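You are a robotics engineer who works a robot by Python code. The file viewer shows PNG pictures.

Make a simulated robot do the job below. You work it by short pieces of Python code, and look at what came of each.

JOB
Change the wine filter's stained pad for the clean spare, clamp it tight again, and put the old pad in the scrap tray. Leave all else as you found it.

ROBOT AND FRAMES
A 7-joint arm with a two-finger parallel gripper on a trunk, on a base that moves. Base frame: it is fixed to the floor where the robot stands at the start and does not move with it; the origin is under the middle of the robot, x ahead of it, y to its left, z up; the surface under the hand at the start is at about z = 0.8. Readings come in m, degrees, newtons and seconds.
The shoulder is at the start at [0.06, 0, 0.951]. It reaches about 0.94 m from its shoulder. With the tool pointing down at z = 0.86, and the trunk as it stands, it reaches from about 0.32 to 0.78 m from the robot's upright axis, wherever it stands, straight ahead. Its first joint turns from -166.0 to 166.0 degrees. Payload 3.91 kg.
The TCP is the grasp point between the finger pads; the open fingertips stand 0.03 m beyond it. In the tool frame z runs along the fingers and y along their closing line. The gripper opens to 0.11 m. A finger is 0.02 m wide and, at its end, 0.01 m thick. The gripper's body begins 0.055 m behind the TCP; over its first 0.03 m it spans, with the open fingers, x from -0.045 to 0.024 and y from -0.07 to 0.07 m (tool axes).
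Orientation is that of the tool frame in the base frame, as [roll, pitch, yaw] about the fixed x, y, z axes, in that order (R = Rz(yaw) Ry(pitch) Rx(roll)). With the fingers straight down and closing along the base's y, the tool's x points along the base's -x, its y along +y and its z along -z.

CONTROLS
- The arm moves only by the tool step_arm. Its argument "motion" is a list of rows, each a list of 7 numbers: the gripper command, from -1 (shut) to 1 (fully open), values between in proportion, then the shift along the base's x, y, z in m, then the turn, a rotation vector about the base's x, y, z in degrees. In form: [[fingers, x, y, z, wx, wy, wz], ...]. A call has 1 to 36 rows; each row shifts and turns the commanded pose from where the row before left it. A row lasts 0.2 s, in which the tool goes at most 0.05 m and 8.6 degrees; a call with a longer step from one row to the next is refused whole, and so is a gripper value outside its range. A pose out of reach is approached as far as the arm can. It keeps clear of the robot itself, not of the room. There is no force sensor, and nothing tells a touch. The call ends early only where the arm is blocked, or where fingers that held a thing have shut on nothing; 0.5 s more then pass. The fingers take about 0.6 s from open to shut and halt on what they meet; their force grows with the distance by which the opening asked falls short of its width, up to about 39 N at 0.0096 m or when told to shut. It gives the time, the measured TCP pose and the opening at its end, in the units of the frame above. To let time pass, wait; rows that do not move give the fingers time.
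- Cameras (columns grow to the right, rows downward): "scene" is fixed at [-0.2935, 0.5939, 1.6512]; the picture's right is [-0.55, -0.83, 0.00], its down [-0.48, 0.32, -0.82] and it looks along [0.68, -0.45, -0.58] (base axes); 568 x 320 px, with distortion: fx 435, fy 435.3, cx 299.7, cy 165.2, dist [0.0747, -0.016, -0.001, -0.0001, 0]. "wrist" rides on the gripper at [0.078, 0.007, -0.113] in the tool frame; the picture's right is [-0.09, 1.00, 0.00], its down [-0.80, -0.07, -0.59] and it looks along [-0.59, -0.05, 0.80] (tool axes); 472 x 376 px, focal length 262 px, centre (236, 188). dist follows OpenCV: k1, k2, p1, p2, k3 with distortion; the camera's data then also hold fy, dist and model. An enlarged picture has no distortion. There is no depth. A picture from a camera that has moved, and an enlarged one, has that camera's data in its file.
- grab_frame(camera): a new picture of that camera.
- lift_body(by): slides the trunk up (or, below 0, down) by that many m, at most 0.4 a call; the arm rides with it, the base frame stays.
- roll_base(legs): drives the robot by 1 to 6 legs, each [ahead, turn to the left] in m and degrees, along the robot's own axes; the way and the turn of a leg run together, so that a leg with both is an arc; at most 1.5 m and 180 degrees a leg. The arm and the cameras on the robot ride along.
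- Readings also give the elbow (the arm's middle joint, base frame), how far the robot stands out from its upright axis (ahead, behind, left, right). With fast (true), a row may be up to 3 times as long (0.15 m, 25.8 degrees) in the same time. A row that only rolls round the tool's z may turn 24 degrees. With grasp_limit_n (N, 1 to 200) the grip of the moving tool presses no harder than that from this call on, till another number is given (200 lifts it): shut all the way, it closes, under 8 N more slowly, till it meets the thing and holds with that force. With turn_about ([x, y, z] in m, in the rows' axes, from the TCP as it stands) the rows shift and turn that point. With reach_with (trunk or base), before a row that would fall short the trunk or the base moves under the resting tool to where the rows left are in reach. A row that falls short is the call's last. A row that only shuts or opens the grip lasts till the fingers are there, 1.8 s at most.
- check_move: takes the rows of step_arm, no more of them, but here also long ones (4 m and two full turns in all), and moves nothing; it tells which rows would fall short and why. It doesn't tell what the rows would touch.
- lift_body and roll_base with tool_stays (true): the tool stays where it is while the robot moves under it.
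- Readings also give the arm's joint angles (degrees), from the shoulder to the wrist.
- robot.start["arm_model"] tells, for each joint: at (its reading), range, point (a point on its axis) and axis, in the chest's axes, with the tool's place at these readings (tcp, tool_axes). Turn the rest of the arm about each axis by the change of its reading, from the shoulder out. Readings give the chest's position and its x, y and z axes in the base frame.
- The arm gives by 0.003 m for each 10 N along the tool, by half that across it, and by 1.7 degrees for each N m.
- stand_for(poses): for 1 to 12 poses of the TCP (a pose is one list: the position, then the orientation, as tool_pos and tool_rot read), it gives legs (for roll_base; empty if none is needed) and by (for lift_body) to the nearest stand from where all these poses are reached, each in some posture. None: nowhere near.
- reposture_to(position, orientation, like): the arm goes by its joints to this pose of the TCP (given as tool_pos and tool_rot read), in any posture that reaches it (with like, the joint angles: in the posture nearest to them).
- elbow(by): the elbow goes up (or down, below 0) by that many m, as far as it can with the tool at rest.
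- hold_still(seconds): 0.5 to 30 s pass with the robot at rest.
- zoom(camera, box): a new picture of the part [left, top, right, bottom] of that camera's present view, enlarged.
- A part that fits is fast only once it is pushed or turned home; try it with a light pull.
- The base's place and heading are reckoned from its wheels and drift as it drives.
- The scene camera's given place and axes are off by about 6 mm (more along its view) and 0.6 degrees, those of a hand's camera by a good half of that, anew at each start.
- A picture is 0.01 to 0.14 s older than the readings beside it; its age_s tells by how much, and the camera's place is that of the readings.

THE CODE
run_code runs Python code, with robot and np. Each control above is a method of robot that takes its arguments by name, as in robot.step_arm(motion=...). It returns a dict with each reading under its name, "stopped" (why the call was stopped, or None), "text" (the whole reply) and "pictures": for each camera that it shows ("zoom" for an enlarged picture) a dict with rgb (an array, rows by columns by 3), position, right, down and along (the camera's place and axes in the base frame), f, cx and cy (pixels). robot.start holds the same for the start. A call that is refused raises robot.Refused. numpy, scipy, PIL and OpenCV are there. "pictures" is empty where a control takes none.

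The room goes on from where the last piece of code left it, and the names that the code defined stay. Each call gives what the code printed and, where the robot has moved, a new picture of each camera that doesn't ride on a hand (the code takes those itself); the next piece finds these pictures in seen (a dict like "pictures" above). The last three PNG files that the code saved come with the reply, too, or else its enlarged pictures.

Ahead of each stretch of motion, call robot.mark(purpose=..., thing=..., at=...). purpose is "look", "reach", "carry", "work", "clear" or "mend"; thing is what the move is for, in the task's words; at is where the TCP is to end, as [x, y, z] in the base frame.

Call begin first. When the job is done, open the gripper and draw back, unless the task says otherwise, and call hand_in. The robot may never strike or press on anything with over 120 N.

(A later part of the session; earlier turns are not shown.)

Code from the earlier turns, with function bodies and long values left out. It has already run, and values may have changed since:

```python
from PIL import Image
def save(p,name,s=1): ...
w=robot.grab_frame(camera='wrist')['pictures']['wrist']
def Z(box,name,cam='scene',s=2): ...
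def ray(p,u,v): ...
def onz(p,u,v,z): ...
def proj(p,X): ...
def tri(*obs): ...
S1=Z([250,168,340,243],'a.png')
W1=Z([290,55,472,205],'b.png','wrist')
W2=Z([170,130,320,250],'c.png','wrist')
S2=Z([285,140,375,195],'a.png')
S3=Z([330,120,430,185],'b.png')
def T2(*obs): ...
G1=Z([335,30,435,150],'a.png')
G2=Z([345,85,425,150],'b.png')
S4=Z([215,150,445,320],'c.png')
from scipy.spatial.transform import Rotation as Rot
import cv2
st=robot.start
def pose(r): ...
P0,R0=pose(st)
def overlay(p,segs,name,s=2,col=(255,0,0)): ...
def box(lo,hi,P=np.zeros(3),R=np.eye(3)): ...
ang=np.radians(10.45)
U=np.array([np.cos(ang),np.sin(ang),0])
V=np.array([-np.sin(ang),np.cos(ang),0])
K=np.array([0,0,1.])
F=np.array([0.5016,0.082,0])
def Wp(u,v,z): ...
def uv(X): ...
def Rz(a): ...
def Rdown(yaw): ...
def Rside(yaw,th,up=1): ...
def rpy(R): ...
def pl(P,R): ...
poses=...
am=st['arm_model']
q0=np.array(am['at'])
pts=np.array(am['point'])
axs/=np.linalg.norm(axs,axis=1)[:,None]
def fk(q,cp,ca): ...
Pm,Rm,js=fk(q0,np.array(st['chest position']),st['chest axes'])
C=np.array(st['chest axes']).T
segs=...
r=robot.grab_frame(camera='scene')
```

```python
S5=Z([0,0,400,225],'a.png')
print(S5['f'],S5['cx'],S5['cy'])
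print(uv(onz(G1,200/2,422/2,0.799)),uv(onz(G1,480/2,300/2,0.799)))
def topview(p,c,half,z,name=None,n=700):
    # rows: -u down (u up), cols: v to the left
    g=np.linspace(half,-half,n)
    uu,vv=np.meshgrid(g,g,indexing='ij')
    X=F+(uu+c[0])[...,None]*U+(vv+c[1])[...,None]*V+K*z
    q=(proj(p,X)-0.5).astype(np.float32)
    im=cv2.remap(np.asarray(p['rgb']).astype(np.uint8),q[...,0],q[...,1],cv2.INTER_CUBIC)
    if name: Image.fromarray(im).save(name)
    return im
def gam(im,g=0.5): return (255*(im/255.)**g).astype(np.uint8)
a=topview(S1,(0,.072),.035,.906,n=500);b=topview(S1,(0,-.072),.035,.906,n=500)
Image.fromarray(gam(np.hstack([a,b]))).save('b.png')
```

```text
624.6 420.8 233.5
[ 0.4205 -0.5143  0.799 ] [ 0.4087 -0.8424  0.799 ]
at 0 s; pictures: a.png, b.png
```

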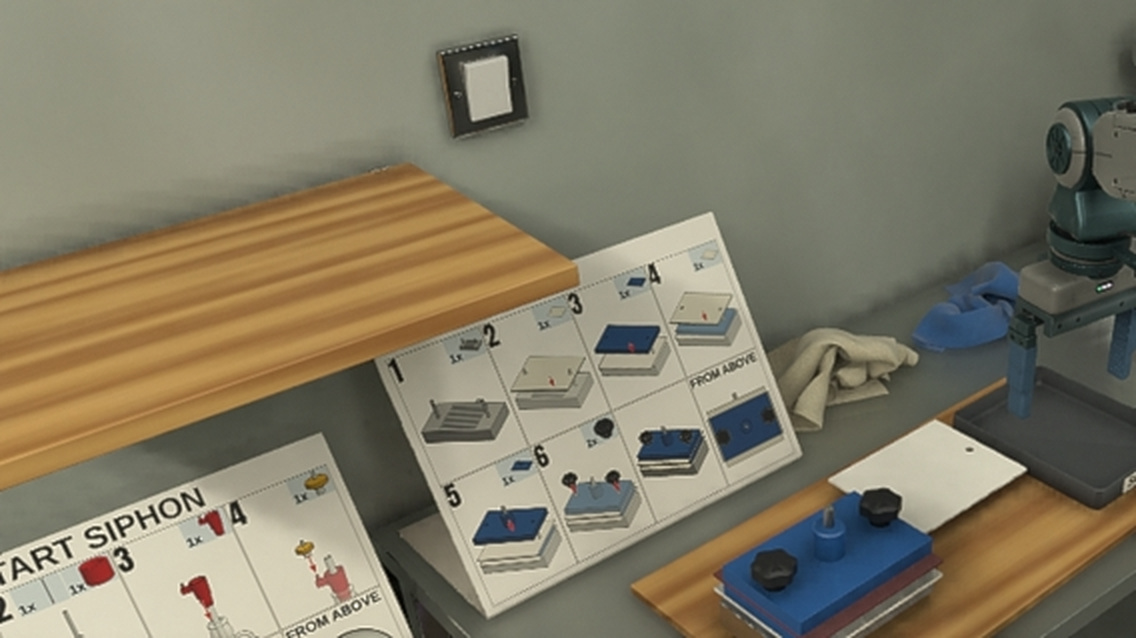

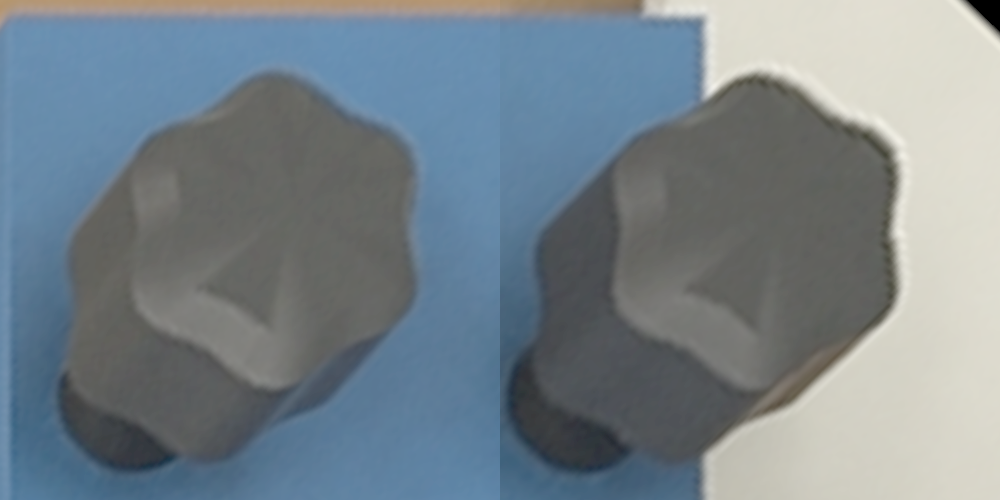

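```python
o,d=ray(S5,410/2,163/2);t=(0.415-(o-F)@U)/(d@U);X=o+d*t;print('shelf wall corner',uv(X),'front',uv(onz(S5,578/2,265/2,X[2])))
last=st; log=[]
def upd(r):
    global last
    last=r; log.append({k:v for k,v in r.items() if k not in('pictures','text')})
    P,R=pose(r)
    print('t',r['clock'],'stop',r['stopped'],'uvz',uv(P),'rot',r['tool_rot'],'w',r['gripper_width'],'q',r['joint angles'])
    return r
def shot(cam,box=None,name=None,s=2):
    p=robot.zoom(camera=cam,box=[int(round(b)) for b in box])['pictures']['zoom'] if box is not None else robot.grab_frame(camera=cam)['pictures'][cam]
    p=dict(p);p['cam']=cam;p['tool']=pose(last);p['w']=last['gripper_width']
    if name: save(p,name,s)
    return p
Gb=shot('scene',[345,85,425,150])
robot.mark(purpose='reach',thing='right clamp knob of the wine filter',at=[float(x) for x in Wp(0,-.072,.918)])
r=upd(robot.roll_base(legs=[[-0.16,0]],tool_stays=True));print(r['text'])
Ga=shot('scene',[345,85,425,150],'a.png')
print(fk(np.array(r['joint angles']),np.array(r['chest position']),r['chest axes'])[:2])
```

```text
shelf wall corner [0.415  0.1539 1.2023] front [0.1208 0.1632 1.2023]
t 3.8 stop None uvz [-0.1384 -0.1787  1.0782] rot [-179.7, 0.1, -179.6] w 0.11 q [-2.3, 19.6, -21.8, 81.6, 7.0, 80.0, -19.6]
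clock: 3.8
tool_pos: [0.3979, -0.1188, 1.0782]
tool_rot: [-179.7, 0.1, -179.6]
gripper_width: 0.11
joint angles: [-2.3, 19.6, -21.8, 81.6, 7.0, 80.0, -19.6]
elbow: [0.062, -0.0076, 1.2937]
trunk travel left (down, up): [-0.396, 0.214]
robot x, y, heading: [-0.1581, -0.0034, 0.2]
stands out: [0.604, 0.25, 0.258, 0.258]
chest position: [-0.1589, 0.0002, 0.9602]
chest axes: [[1.0, 0.0054, -0.0004], [-0.0054, 1.0, 0.0], [0.0004, 0.0, 1.0]]
(array([ 0.3702, -0.119 ,  1.0868]), array([[-0.9997, -0.0063,  0.0248],
       [-0.0065,  1.    , -0.0052],
       [-0.0248, -0.0054, -0.9997]]))
at 4 s; pictures: scene, a.png
```

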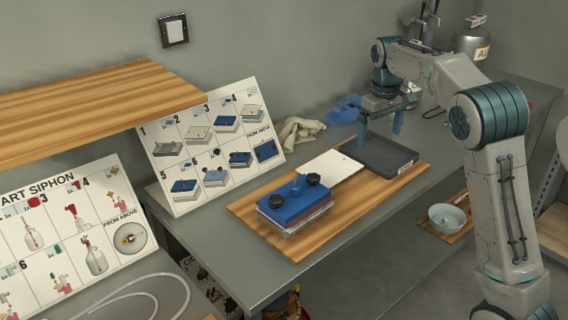

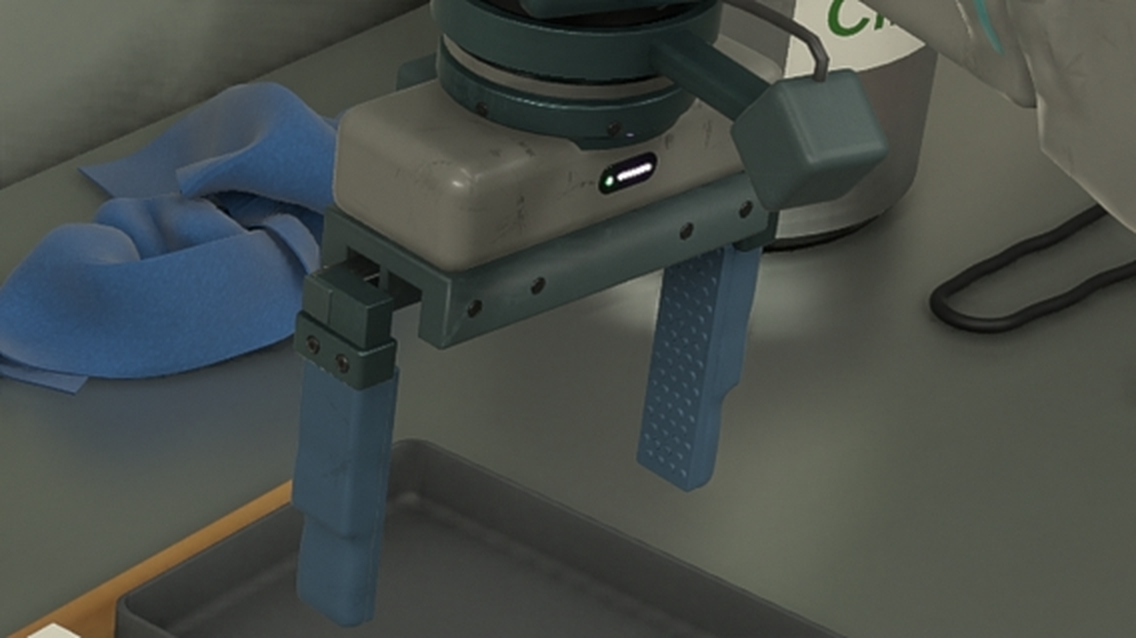

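```python
from scipy.spatial.transform import Slerp
def g_of(wd): return float(np.clip(wd/0.11*2-1,-1,1))
cmd={'P':pose(last)[0],'R':pose(last)[1],'w':0.11}
def rows_of(seq,start=None):
    P,R=(cmd['P'],cmd['R']) if start is None else start
    rows=[]
    for P2,R2,wd in seq:
        rows.append([g_of(wd)]+[float(x) for x in P2-P]+[float(x) for x in Rot.from_matrix(R2@R.T).as_rotvec(degrees=True)]);P,R=P2,R2
    return rows
def line(wps,start=None,v=0.035,om=8.0):
    P,R,wd=(cmd['P'],cmd['R'],cmd['w']) if start is None else start
    seq=[]
    for wp in wps:
        P2,R2,w2=wp[:3];vv=wp[3] if len(wp)>3 else v
        rv=Rot.from_matrix(R2@R.T).as_rotvec()
        n=max(1,int(np.ceil(max(np.linalg.norm(P2-P)/vv,np.degrees(np.linalg.norm(rv))/om)-1e-6)))
        for i in range(1,n+1):
            s=i/n;seq.append((P+(P2-P)*s,Rot.from_rotvec(rv*s).as_matrix()@R,wd+(w2-wd)*s))
        P,R,wd=P2,R2,w2
    return seq
def run(seq,**kw):
    r=None
    for i in range(0,len(seq),36):
        part=seq[i:i+36]
        r=robot.step_arm(motion=rows_of(part),**kw)
        cmd['P'],cmd['R'],cmd['w']=part[-1]
        upd(r);P,R=pose(r)
        print('   err mm',np.round((uv(P)-uv(cmd['P']))*1000,1),'deg',np.round(Rot.from_matrix(R@cmd['R'].T).as_rotvec(degrees=True),2))
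        if r['stopped']: print(r['text']);break
    return r
def chk(seq): print(robot.check_move(motion=rows_of(seq))['text'])
s1=line([(Wp(-.04,-.095,1.03),Rdown(-88),0.085)])
s2=line([(Wp(0,-.072,.965),Rdown(-169.5),0.062)],start=s1[-1])
chk(s1+s2)
r=run(s1);print(r['pictures'].keys())
A0=shot('wrist',None,'a.png')
```

```text
every row is in reach
t 7.6 stop None uvz [-0.0417 -0.0957  1.0298] rot [-179.9, -0.1, 91.7] w 0.0843 q [-17.6, 33.8, -33.4, 71.0, 18.2, 80.5, 74.2]
   err mm [-1.7 -0.7 -0.2] deg [ 0.1  0.1 -0.3]
dict_keys([])
at 8 s; pictures: scene, a.png
```

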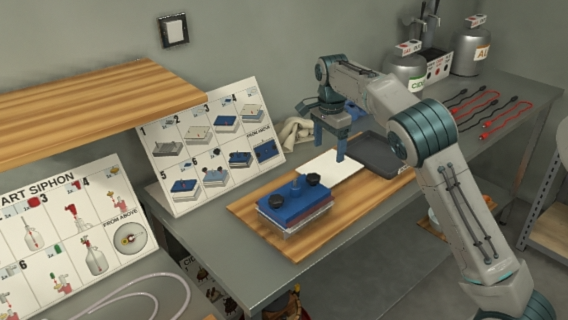

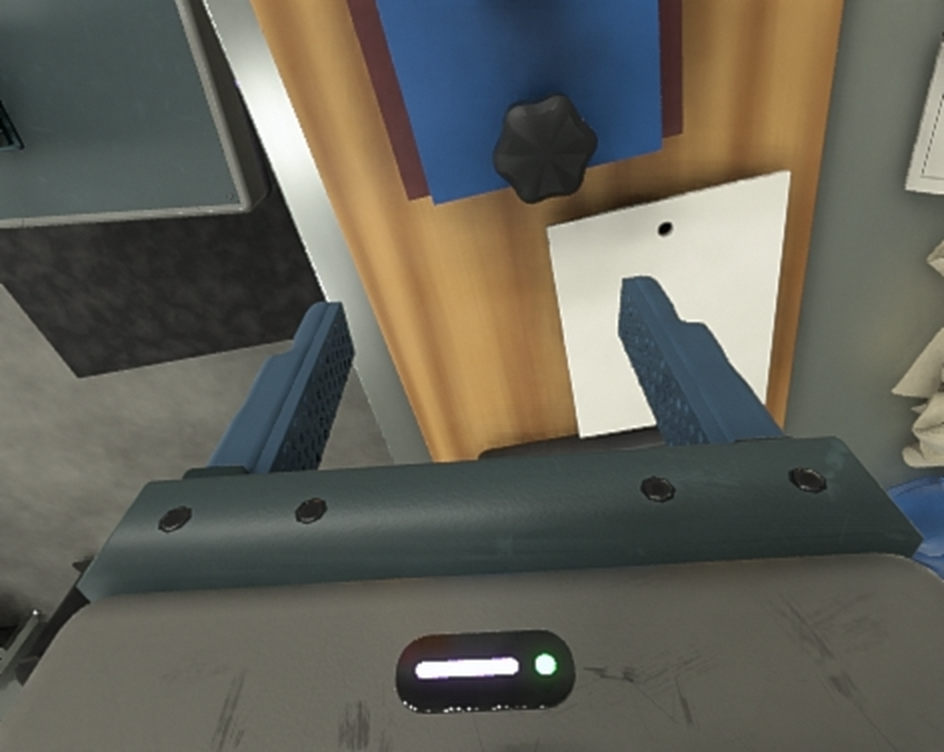

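```python
A1=shot('wrist',[190,0,350,125],'a.png');A2=shot('wrist',[250,75,420,225],'b.png');A3=shot('scene',[290,95,370,170],'c.png')
```

```text
at 8 s; pictures: a.png, b.png, c.png
```

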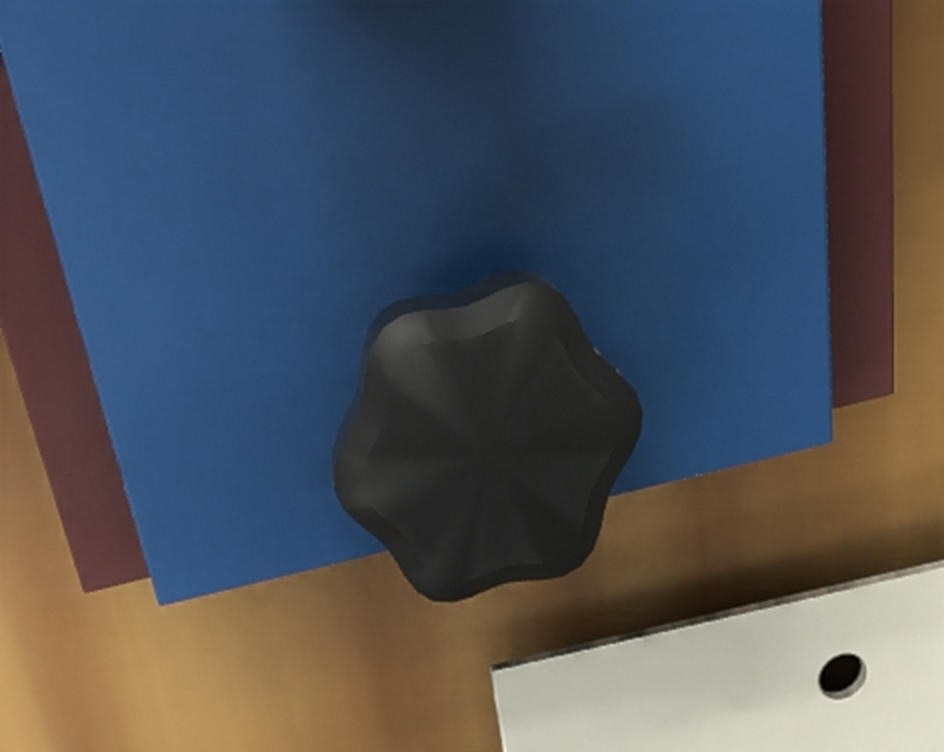

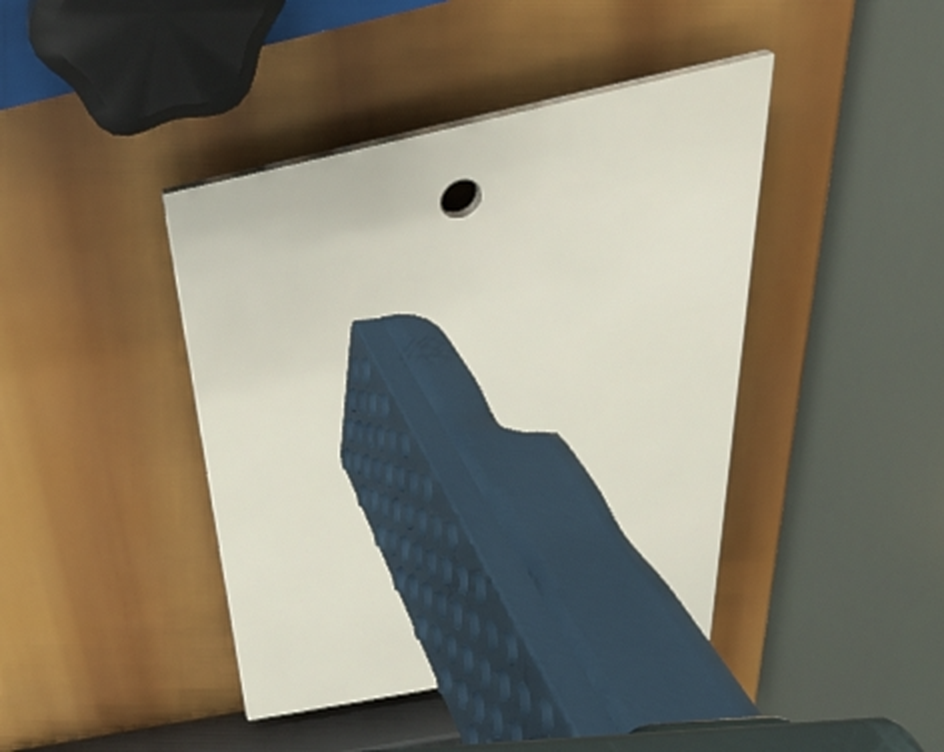

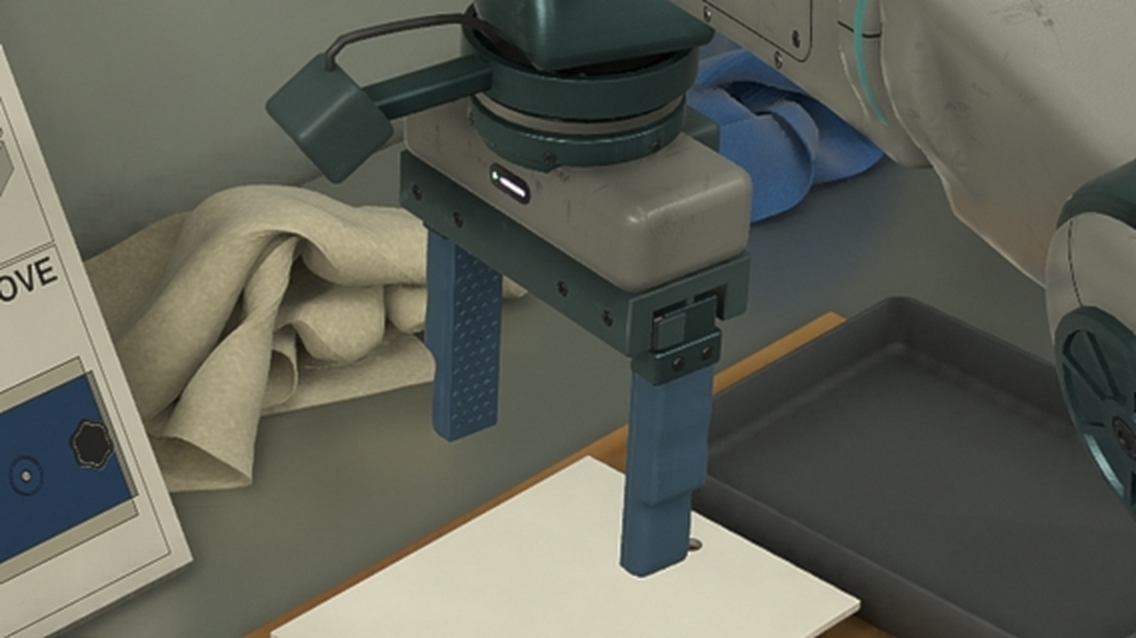

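```python
print(uv(onz(A1,488/2,455/2,0.909)))
def sync(): cmd['P'],cmd['R']=pose(last)
sync()
r=run(line([(Wp(0,-.072,.965),Rdown(-169.5),0.062)]))
B0=shot('wrist',None,'a.png');B1=shot('wrist',[120,30,380,235],'b.png');B3=shot('scene',[275,115,355,195],'c.png')
```

```text
[-0.0073 -0.0804  0.909 ]
t 10.4 stop None uvz [-0.0003 -0.0727  0.9641] rot [179.8, 0.0, 11.1] w 0.0614 q [-25.9, 46.3, -48.3, 68.0, 33.1, 79.2, 150.5]
   err mm [-0.3 -0.7 -0.9] deg [-0.2  -0.04  0.6 ]
at 10 s; pictures: scene, a.png, b.png, c.png
```

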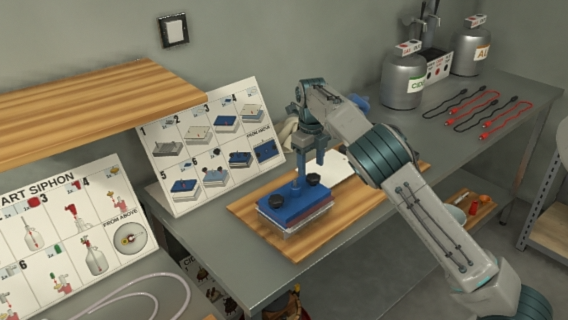

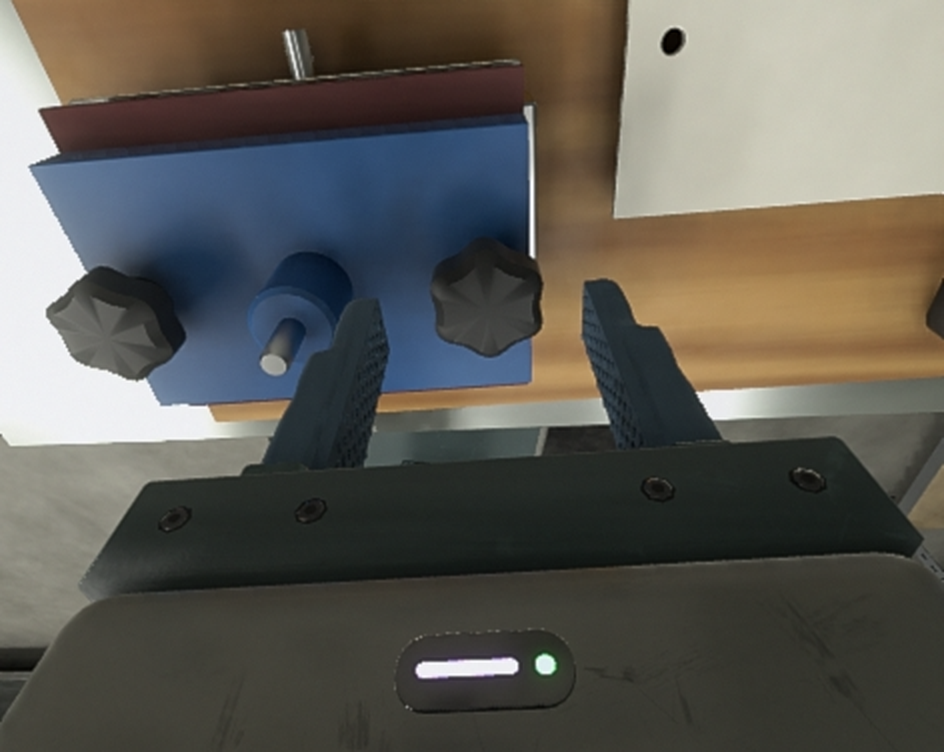

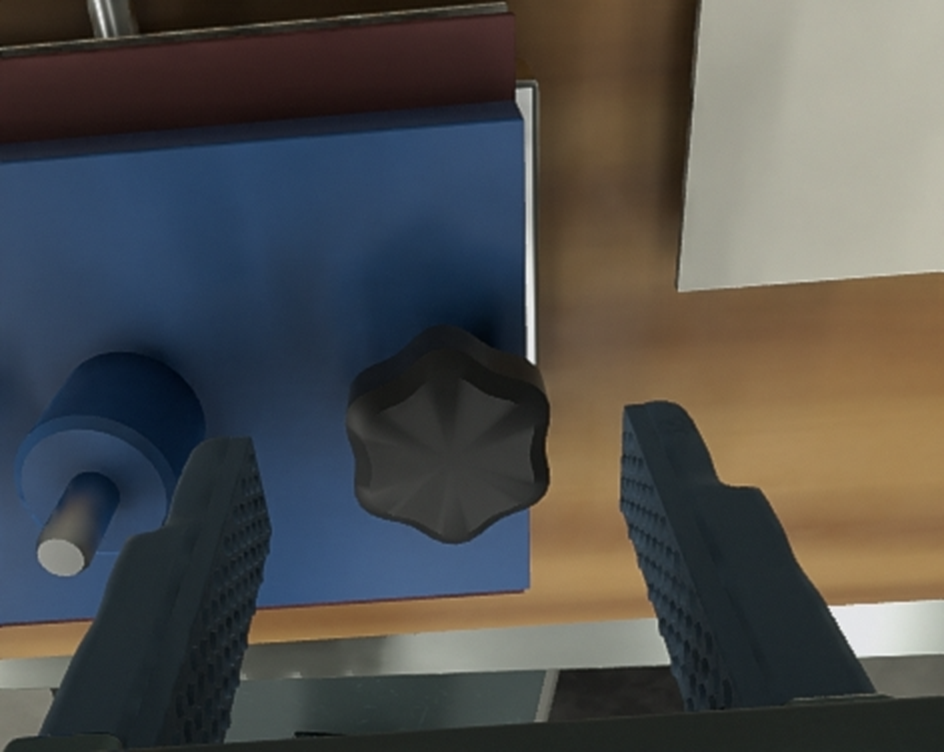

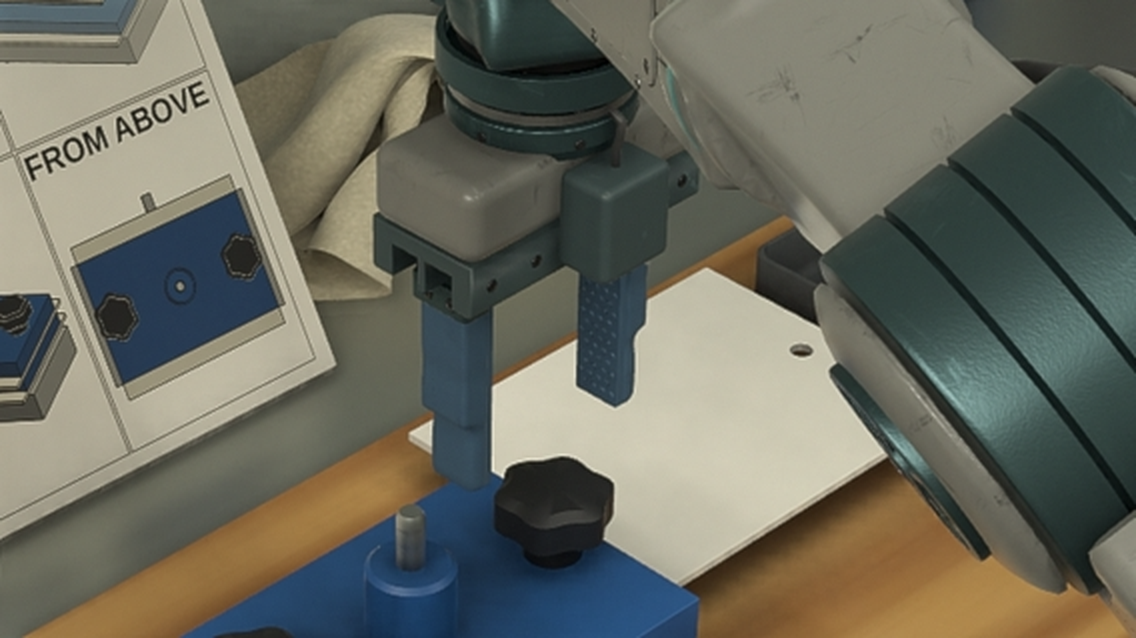

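```python
from scipy.optimize import least_squares
for p in (S1,S2,S3,S4,S5,G1,G2): p['cam']='scene';p['tool']=(P0,R0);p['w']=0.11;p['pid']=0
for p in (w,W1,W2): p['cam']='wrist';p['tool']=(P0,R0);p['w']=0.11;p['pid']=0
Ga['pid']=1
for p in (A0,A1,A2,A3): p['pid']=2
for p in (B0,B1,B3): p['pid']=3
def camR(p): 
    M=np.stack([p['right'],p['down'],p['along']],1);a,_,b=np.linalg.svd(M);return a@b
ms=[(p['tool'][1].T@(p['position']-p['tool'][0]),p['tool'][1].T@camR(p)) for p in (w,A0,B0)]
for m in ms: print(m[0],Rot.from_matrix(m[1]).as_rotvec(degrees=True))
Mp=np.mean([m[0] for m in ms],0);MR=Rot.from_matrix([m[1] for m in ms]).mean().as_matrix()
obs=[]
def add(p,**kw):
    for k,v in kw.items(): obs.append((p,k,np.array(v)/2))
add(S1,c_nr=(877,188),c_fr=(645,46),c_fl=(254,271),c_nl=(485,437),r_nr=(909,254),r_nl=(521,505),r_fl=(226,292),w_nr=(906,292),w_nl=(520,550),w_fl=(229,335),spout=(570,94))
add(W1,spout=(676,585),c_nr=(205,366),c_fr=(229,704),c_fl=(884,571),r_nr=(180,283),w_nr=(162,259),w_nl=(893,74))
add(A1,c_nr=(160,606),c_fr=(832,441),r_nr=(84,592),r_fr=(893,392),kR=(488,455),s_nl=(493,670),s_hl=(842,676))
add(B1,c_fr=(524,119),c_nr=(529,589),spout=(61,557),kR=(450,455),r_fr=(514,14),s_nl=(679,291))
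add(B0,c_fl=(30,166),c_nl=(161,405),r_fl=(39,110),kL=(105,329),s_hl=(673,41))
add(W2,s_nr=(82,306),s_nl=(745,151),s_fl=(815,554),s_hr=(231,488),s_hl=(717,385))
add(A2,s_nl=(164,194),s_fl=(773,56),s_nr=(248,720),s_hl=(461,198))
add(S2,s_nr=(965,298),s_fl=(165,343),s_fr=(596,100),s_hr=(733,219))
add(B0,g_p0=(175,519),g_p1=(311,510),g_p2=(658,489),g_p3=(808,479))
add(G2,g_p3=(479,301),g_p2=(542,279),g_p1=(691,226),g_p0=(751,205),f_pm=(693,487),f_mm=(642,457))
add(Ga,g_p3=(474,307),g_p2=(538,285),g_p1=(686,230),g_p0=(746,209),f_pm=(688,491),f_mm=(637,461))
add(A3,g_p3=(416,192),g_p2=(458,219),g_p1=(563,289),g_p0=(607,318),f_pp=(450,441),f_mp=(497,423))
add(B3,g_m0=(491,285),g_m1=(537,260),g_m3=(682,180),f_mp=(615,405),f_pp=(577,386))
add(A2,f_pp=(354,321),f_mp=(341,457));add(B1,f_pp=(625,406),f_mp=(620,505),f_pm=(251,437),f_mm=(272,528))
par={'wt':([0,0,0],.003),'wr':([0,0,0],.006),'st':([0,0,0],.007),'sr':([0,0,0],.01),'odo':([0,0,0],.01),
'F':([.5016,.082,ang],1),'S':([.615,-.126,ang,.826],1),'dim':([.09,.056,.072,.072],.01),'z':([.881,.863,.845,.937,.909],1),
'g':([.021,.022,.041,-.064],.01),'f':([.009,0,.03],[.001,.0005,.0005])}
def addpose(i): par['p%d'%i]=([0]*6,[.0003]*3+[.001]*3)
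for i in range(4): addpose(i)
def toolT(p,x):
    P,R=p['tool']
    if p['cam']=='wrist': R=camR(p)@MR.T;P=p['position']-R@Mp
    k='p%s'%p.get('pid')
    if k in x: P=P+x[k][:3];R=Rot.from_rotvec(x[k][3:]).as_matrix()@R
    if p.get('pid')==0: Q=Rz(np.degrees(x['odo'][2]));P=Q@P+np.r_[x['odo'][:2],0];R=Q@R
    return P,R
def cal(p,x=None):
    x=X_ if x is None else x
    q=dict(p)
    if p['cam']=='scene': R=Rot.from_rotvec(x['sr']).as_matrix()@camR(p);P=p['position']+x['st']
    else:
        Pt,Rt=toolT(p,x);P=Pt+Rt@(Mp+x['wt']);R=Rt@Rot.from_rotvec(x['wr']).as_matrix()@MR
    q['position']=P;q['right'],q['down'],q['along']=R.T
    return q
def point(p,k,x):
    L,Wd,Pw,H=x['dim']
    if k in x: return x[k]
    if k[:2]=='g_':
        P,R=toolT(p,x);g=x['g'];return P+R@np.array([g[0]*(1 if k[2]=='p' else -1),[-g[2],-g[1],g[1],g[2]][int(k[3])],g[3]])
    if k[:2]=='f_':
        P,R=toolT(p,x);f=x['f'];return P+R@np.array([f[0]*(1 if k[2]=='p' else -1),(p['w']/2+f[1])*(1 if k[3]=='p' else -1),f[2]])
    fr=x['S'] if k[:2]=='s_' else x['F']
    if k=='spout': l=[0,0,x['z'][3]]
    elif k in('kL','kR'): l=[0,H*(1 if k[1]=='L' else -1),x['z'][4]]
    elif k in('tL','tR'): l=[0,H*(1 if k[1]=='L' else -1),x['zt'][0]]
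    else: l=[{'n':-1,'f':1,'h':0}[k[2]]*(Wd if k[0]=='c' else Pw),(1 if k[3]=='l' else -1)*(H if k[2]=='h' else L),x['S'][3] if k[0]=='s' else x['z']['crw'.index(k[0])]]
    return Rz(np.degrees(fr[2]))@np.array(l)+np.r_[fr[:2],0]
def solve(show=True):
    global X_
    keys=list(par);x0=np.concatenate([np.array(par[k][0],float) for k in keys]);sg=np.concatenate([np.ones(len(par[k][0]))*par[k][1] for k in keys])
    def unp(v):
        o={};i=0
        for k in keys: n=len(par[k][0]);o[k]=v[i:i+n];i+=n
        return o
    def res(v):
        x=unp(v);cc={};out=[]
        for p,k,m in obs:
            if id(p) not in cc: cc[id(p)]=cal(p,x)
            out.append((proj(cc[id(p)],point(p,k,x))-m)/(1.5 if k[0] in 'fk' else 0.6))
        return np.r_[np.concatenate(out),(v-x0)/sg]
    s=least_squares(res,x0,x_scale=0.001,loss='soft_l1',f_scale=2,max_nfev=25);X_=unp(s.x);sd=unp(np.sqrt(np.diag(np.linalg.inv(s.jac.T@s.jac))))
    if show:
        for k in keys: print(k,X_[k],'+-',sd[k])
    e=s.fun[:2*len(obs)].reshape(-1,2);print('rms',np.sqrt((e**2).mean()),[(o[1],o[0].get('pid'),o[0]['cam'],np.round(a,1)) for o,a in zip(obs,e) if np.abs(a).max()>2.2])
solve();print(np.degrees(X_['F'][2]),np.degrees(X_['S'][2]))
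```

```text
[ 0.0787  0.0058 -0.112 ] [-27.555  -30.0637  91.5165]
[ 0.0784  0.006  -0.1123] [-27.5314 -30.115   91.4101]
[ 0.0781  0.0065 -0.1133] [-27.7032 -30.1179  91.6569]
wt [ 0.0032 -0.0022 -0.0013] +- [0.0004 0.0002 0.0007]
wr [0.     0.0074 0.0017] +- [0.0009 0.0013 0.0018]
st [ 0.0099 -0.004  -0.0065] +- [0.0023 0.0024 0.0021]
sr [-0.006   0.0044 -0.0066] +- [0.001  0.0012 0.0019]
odo [0.0011 0.0009 0.0001] +- [0.0005 0.0009 0.0017]
F [0.4934 0.076  0.1787] +- [0.0003 0.0004 0.002 ]
S [ 0.6009 -0.1274  0.1783  0.8353] +- [0.0005 0.0004 0.0022 0.0009]
dim [0.0874 0.0544 0.0694 0.0699] +- [0.0002 0.0002 0.0002 0.0002]
z [0.887  0.8688 0.8509 0.9409 0.9142] +- [0.0007 0.0008 0.0008 0.0007 0.0012]
g [ 0.0229  0.0251  0.0458 -0.0633] +- [0.0002 0.0001 0.0002 0.0007]
f [0.0094 0.0005 0.03  ] +- [0.0002 0.0002 0.0005]
p0 [ 0.      0.     -0.0006  0.      0.0007 -0.    ] +- [0.0003 0.0003 0.0003 0.0009 0.0009 0.001 ]
p1 [-0.0002 -0.0003  0.0001  0.0002  0.     -0.0001] +- [0.0003 0.0003 0.0003 0.001  0.001  0.001 ]
p2 [-0.0001 -0.0002 -0.0002 -0.0009 -0.0008  0.0003] +- [0.0002 0.0003 0.0002 0.001  0.0009 0.0009]
p3 [ 0.0003  0.0006  0.0008  0.0012  0.0004 -0.0002] +- [0.0003 0.0003 0.0004 0.0011 0.001  0.0009]
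rms 0.6858088980384535 [('s_fl', 0, 'scene', array([-0.3, -2.6]))]
10.238298331324177 10.21566035000999
at 10 s; pictures: none, as the robot has not moved
```

```python
def setframe():
    global F,U,V,ang,YAW
    ang=X_['F'][2];YAW=np.degrees(ang);F=np.r_[X_['F'][:2],0];U=np.array([np.cos(ang),np.sin(ang),0]);V=np.array([-np.sin(ang),np.cos(ang),0])
setframe()
print('board',uv(onz(cal(S4),441/2,424/2,.815)),T2((cal(S4),177,214),(cal(W1),767,695)),T2((cal(S3),1062,441),(cal(w),79,260)),T2((cal(S4),441,424),(cal(B0),215,421)))
def grip(wd,n=1): return [(cmd['P'],cmd['R'],wd)]*n
def twist(deg,dz,wd=0,start=None,step=20):
    P,R=(cmd['P'],cmd['R']) if start is None else start[:2]
    n=int(np.ceil(abs(deg)/step-1e-6));return [(P+K*dz*i/n,Rz(deg*i/n)@R,wd) for i in range(1,n+1)]
sync()
r=run(line([(Wp(0,-.07,.945),Rdown(YAW-180),0.06),(Wp(0,-.07,.923),Rdown(YAW-180),0.056,0.012)]))
C0=shot('wrist',[120,70,380,275],'a.png')
```

```text
board [-0.131   0.1223  0.815 ] (array([0.6366, 0.2231, 0.8108]), [0.0001, 0.0001]) (array([ 0.4535, -0.4338,  0.8139]), [0.0001, 0.0001]) (array([0.346 , 0.1709, 0.8106]), [0.0, 0.0])
t 11.7 stop None uvz [ 0.0001 -0.0673  0.9216] rot [-179.9, -0.1, 10.0] w 0.0555 q [-27.0, 46.8, -47.4, 74.8, 34.4, 72.6, 149.2]
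   err mm [ 0.1  2.7 -1.4] deg [ 0.12 -0.08 -0.24]
at 12 s; pictures: scene, a.png
```

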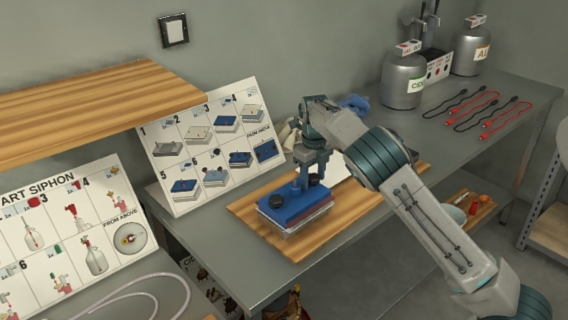

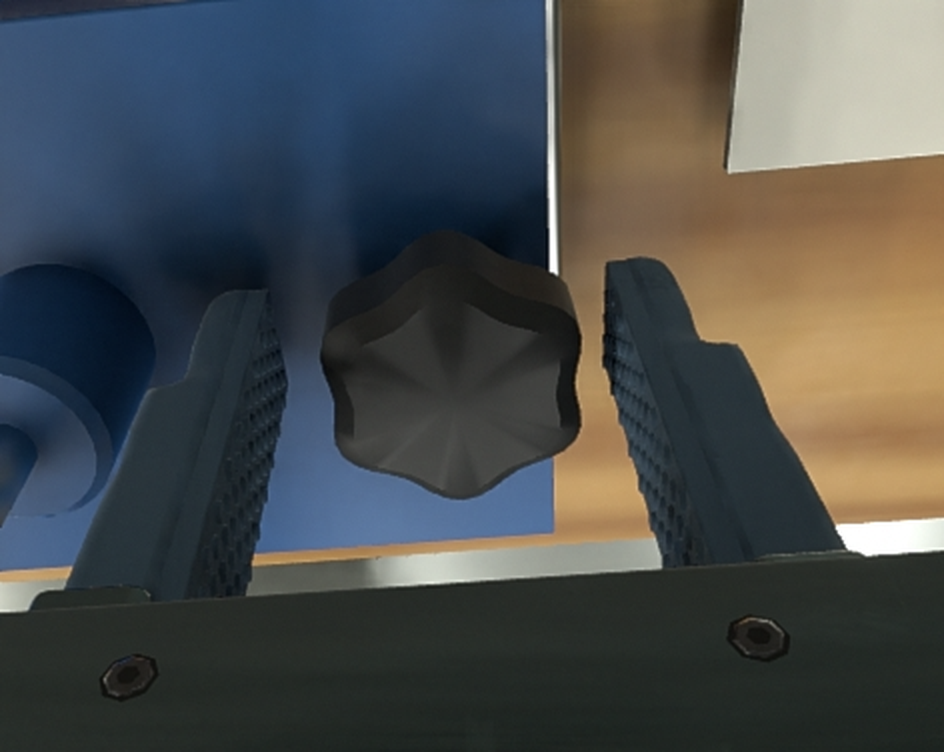

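```python
for p in (w,A0,B0,C0):
    P,R=toolT({**p,'pid':None},{});print(uv(p['tool'][0]),uv(P),rpy(p['tool'][1]),rpy(R))
c=cal(C0)
print(uv(onz(c,455/2,397/2,.9142)),uv(onz(c,553/2,533/2,.887)),uv(onz(c,728/2,173/2,.8353)),uv(point(None,'s_nl',X_)))
def intool(p,x=None):
    x=X_ if x is None else x
    q=dict(p);R=Rot.from_rotvec(x['wr']).as_matrix()@MR;q['position']=Mp+x['wt'];q['right'],q['down'],q['along']=R.T;return q
print(onz(intool(C0),455/2,397/2,0.008))
```

```text
[-0.1306 -0.1766  1.0804] [-0.131  -0.1768  1.0799] [-179.9    0.1 -179.9] [-179.8921    0.0525 -179.8826]
[-0.0321 -0.0915  1.0298] [-0.0322 -0.0914  1.0295] [-179.9   -0.1   91.7] [-179.8153   -0.1252   91.7981]
[ 0.0092 -0.0682  0.9641] [ 0.0087 -0.0687  0.9649] [179.8   0.   11.1] [179.7071   0.072   10.984 ]
[ 0.0001 -0.0673  0.9216] [ 0.0012 -0.0682  0.9223] [-179.9   -0.1   10. ] [-179.8279   -0.1429   10.0338]
[ 0.0007 -0.0698  0.9142] [-0.0535 -0.0872  0.887 ] [ 0.001  -0.1314  0.8353] [ 0.0003 -0.1318  0.8353]
[-0.0004  0.0017  0.008 ]
at 12 s; pictures: none, as the robot has not moved
```

```python
robot.mark(purpose='work',thing='right clamp knob (unscrew)',at=[float(x) for x in Wp(0,-.07,.925)])
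cmd['P']=Wp(0.0003,-.0685,.9223)
r=run([(Wp(0,-.07,.9225),Rdown(YAW-180),0.046)]+[(Wp(0,-.07,.9225),Rdown(YAW-180),0)])
D0=shot('scene',[270,150,350,215]);D1=shot('wrist',[120,70,380,275])
r=run(twist(120,0.0008))
D2=shot('scene',[270,150,350,215]);D3=shot('wrist',[120,70,380,275])
def pair(a,b,name,s=1):
    im=np.hstack([a['rgb'],b['rgb']]);save({'rgb':im},name,s)
pair(D0,D2,'a.png',1.5);pair(D1,D3,'b.png',1.5)
```

```text
t 12.9 stop None uvz [ 0.0004 -0.0685  0.9214] rot [180.0, -0.1, 10.0] w 0.0404 q [-27.0, 46.8, -47.5, 74.8, 34.3, 72.6, 149.2]
   err mm [ 0.4  1.5 -1.1] deg [ 0.02 -0.1  -0.24]
t 14.5 stop None uvz [ 0.0005 -0.0686  0.9218] rot [179.9, 0.0, 130.0] w 0.0404 q [-13.9, 40.5, -22.7, 74.7, 15.9, 67.9, 40.5]
   err mm [ 0.5  1.4 -1.5] deg [ 0.06 -0.08 -0.24]
at 15 s; pictures: scene, a.png, b.png
```

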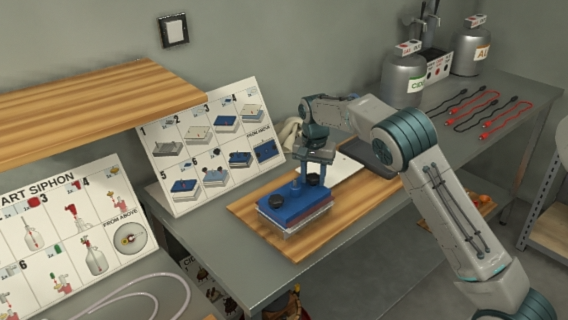

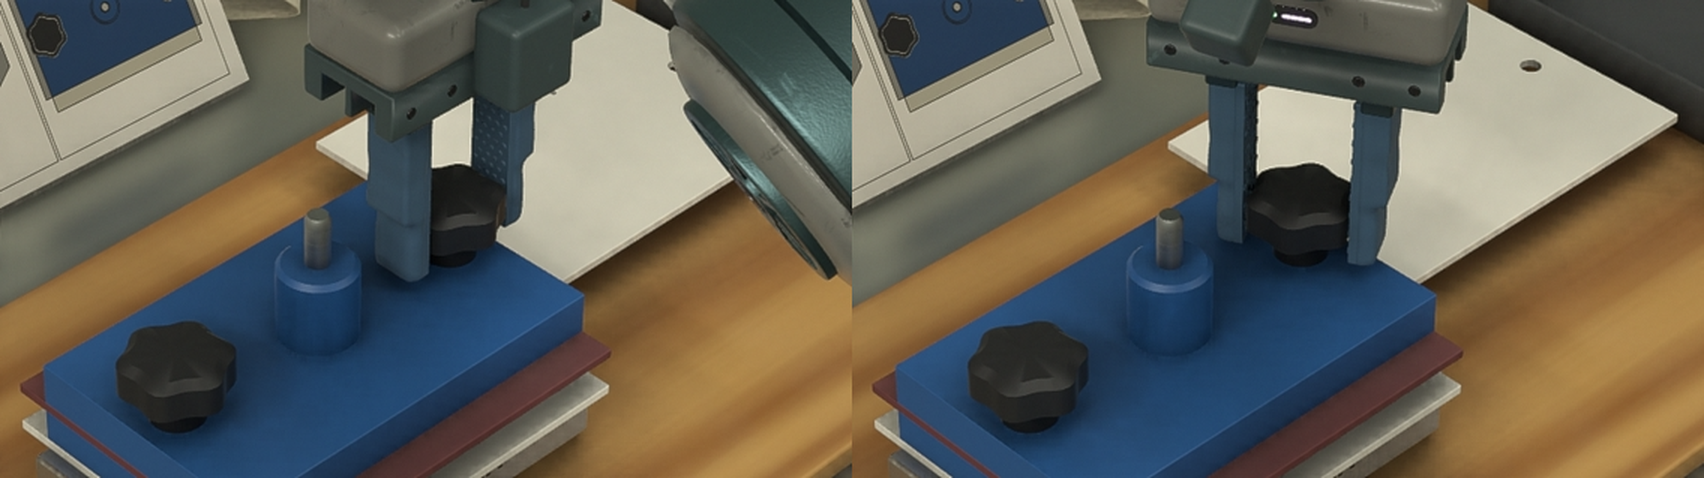

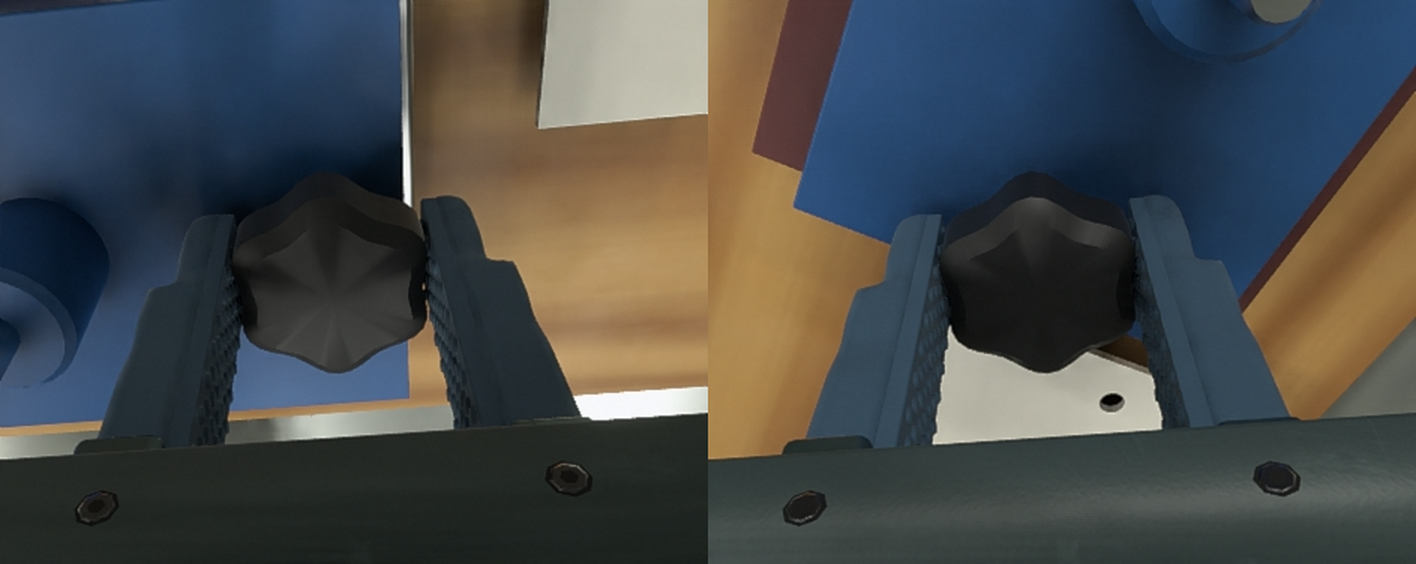

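```python
def shift(a,b,roi,m=25):
    x0,y0,x1,y1=roi
    A=cv2.GaussianBlur(a['rgb'].astype(np.float32),(0,0),0.8);B=cv2.GaussianBlur(b['rgb'].astype(np.float32),(0,0),0.8)
    X0=max(0,x0-m);Y0=max(0,y0-m)
    r=cv2.matchTemplate(B[Y0:y1+m,X0:x1+m],A[y0:y1,x0:x1],cv2.TM_CCOEFF_NORMED)
    j,i=np.unravel_index(r.argmax(),r.shape)
    def sub(a,b,c): return 0.5*(a-c)/(a-2*b+c)
    dx=sub(*r[j,i-1:i+2]) if 0<i<r.shape[1]-1 else 0;dy=sub(*r[j-1:j+2,i]) if 0<j<r.shape[0]-1 else 0
    return np.array([X0+i+dx-x0,Y0+j+dy-y0,r.max()])
FB=[250,168,340,243]
D4=shot('scene',FB,'a.png')
print('knobR',shift(S1,D4,(345,12,385,45)),'knobL',shift(S1,D4,(165,105,240,175)),'corner',shift(S1,D4,(420,85,465,160)))
c=cal(S1);print('px per mm z',proj(c,Wp(0,-.07,.915))-proj(c,Wp(0,-.07,.914)))
for p in (D1,D3): print(uv(toolT({**p,'pid':None},{})[0]))
print(shift(D1,D3,(190,105,250,135)))
```

```text
knobR [ 0.3704 -0.3988  0.9955] knobL [ 0.2155 -0.0396  0.9934] corner [0.1091 0.1239 0.9779]
px per mm z [ 0.0389 -1.2174]
[-0.0007 -0.0696  0.9239]
[ 0.0019 -0.0694  0.9233]
[-16.7481   6.1964   0.6463]
at 15 s; pictures: a.png
```

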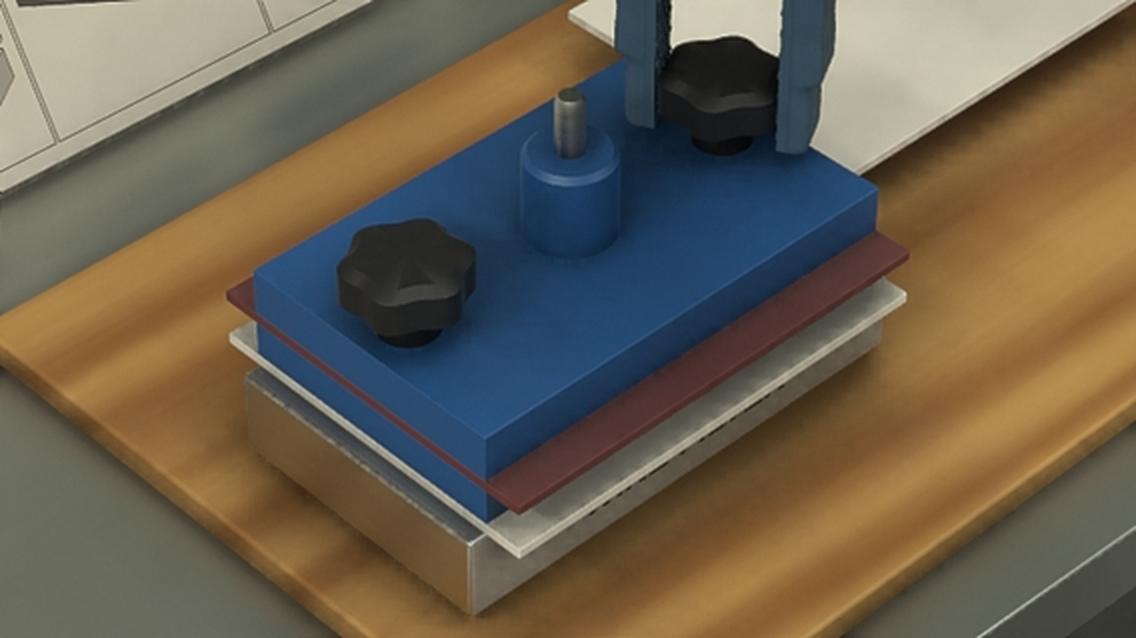

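```python
r=run(twist(180,0.002,step=23))
D5=shot('scene',FB,'a.png');D6=shot('wrist',None,'b.png')
print('knobR',shift(S1,D5,(345,12,385,45)),'stem',shift(S1,D5,(345,60,380,85)),'knobL',shift(S1,D5,(165,105,240,175)),'corner',shift(S1,D5,(420,85,465,160)))
```

```text
t 16.5 stop None uvz [ 0.0006 -0.0683  0.9246] rot [-180.0, -0.1, -50.0] w 0.0404 q [10.2, 39.7, 17.8, 74.8, -12.3, 67.2, -121.2]
   err mm [ 0.6  1.7 -0.7] deg [-0.08 -0.06 -0.24]
knobR [ 0.2072 -1.2045  0.9983] stem [ 0.4117 -0.9117  0.9757] knobL [ 0.0394 -0.0184  0.9977] corner [0.0072 0.0174 0.9953]
at 17 s; pictures: scene, a.png, b.png
```

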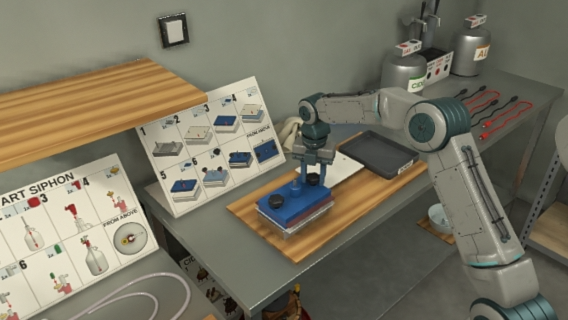

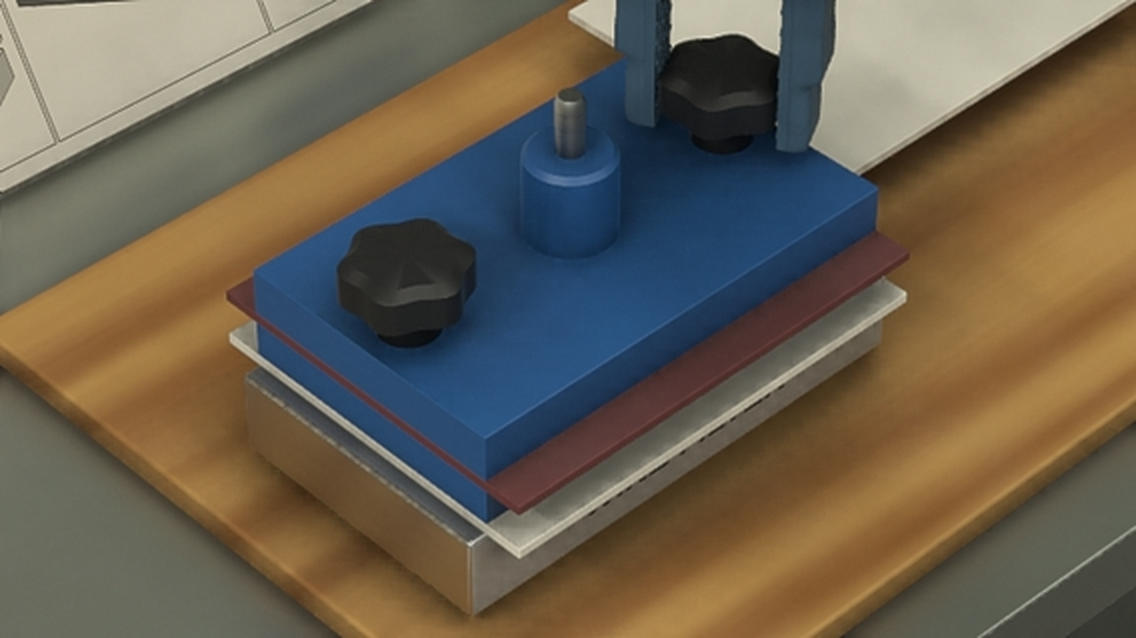

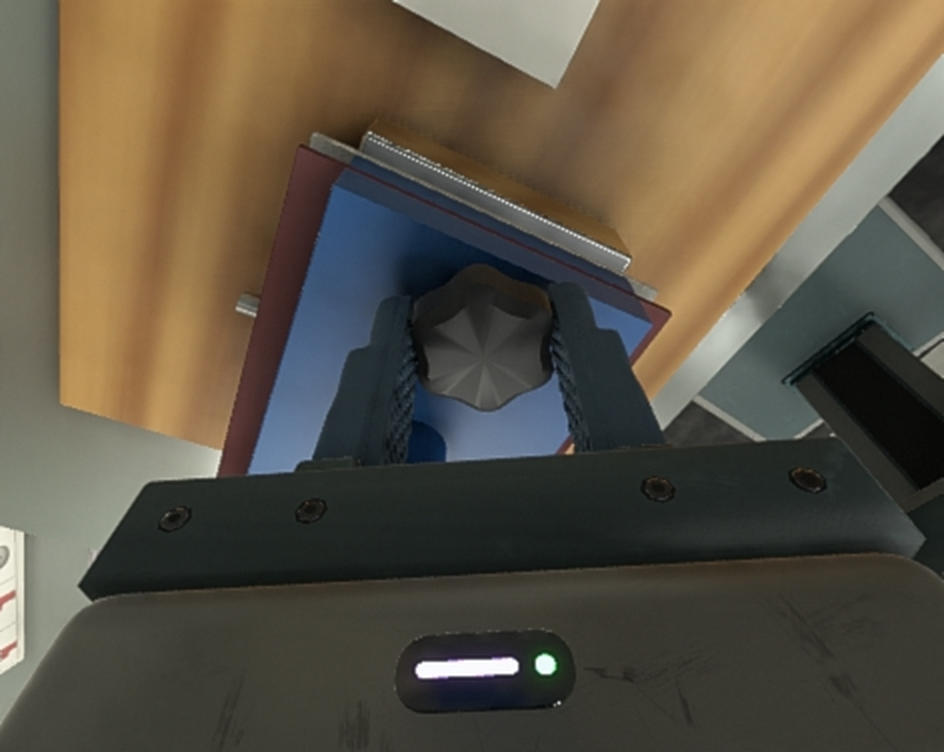

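```python
D7=shot('wrist',[130,20,350,200])
def regrip(deg,dz):
    s=grip(0.056);s+=twist(deg,dz,0.056,start=s[-1],step=23.5);s+=[(s[-1][0],s[-1][1],0)];return s
s=regrip(-300,-0.001)
r=run(s)
s=twist(360,0.003,step=23);chk(s)
r=run(s)
D5=shot('scene',FB,'a.png');D8=shot('wrist',[130,20,350,200],'b.png');save(D7,'c.png',2)
print('knobR',shift(S1,D5,(345,12,385,45)),'stem',shift(S1,D5,(345,60,380,85)),'knobL',shift(S1,D5,(165,105,240,175)),'corner',shift(S1,D5,(420,85,465,160)))
```

```text
t 20.7 stop None uvz [-0.0001 -0.0696  0.9252] rot [-179.8, 0.2, 9.7] w 0.0404 q [-26.4, 46.6, -46.8, 74.5, 33.7, 73.2, 149.7]
   err mm [-0.1  0.4  0.9] deg [ 0.16  0.23 -0.54]
every row is in reach
t 24.6 stop None uvz [-0.0011 -0.069   0.9269] rot [-179.9, 0.3, 10.3] w 0.0404 q [21.4, 43.6, 37.9, 74.3, -26.3, 71.0, -172.7]
   err mm [-1.1  1.  -0.4] deg [0.04 0.31 0.06]
knobR [ 6.5688 -3.0699  0.7381] stem [ 5.7038 -2.2688  0.8181] knobL [ 0.1153 -0.0039  0.9979] corner [0.1237 0.107  0.9886]
at 25 s; pictures: scene, a.png, b.png, c.png
```

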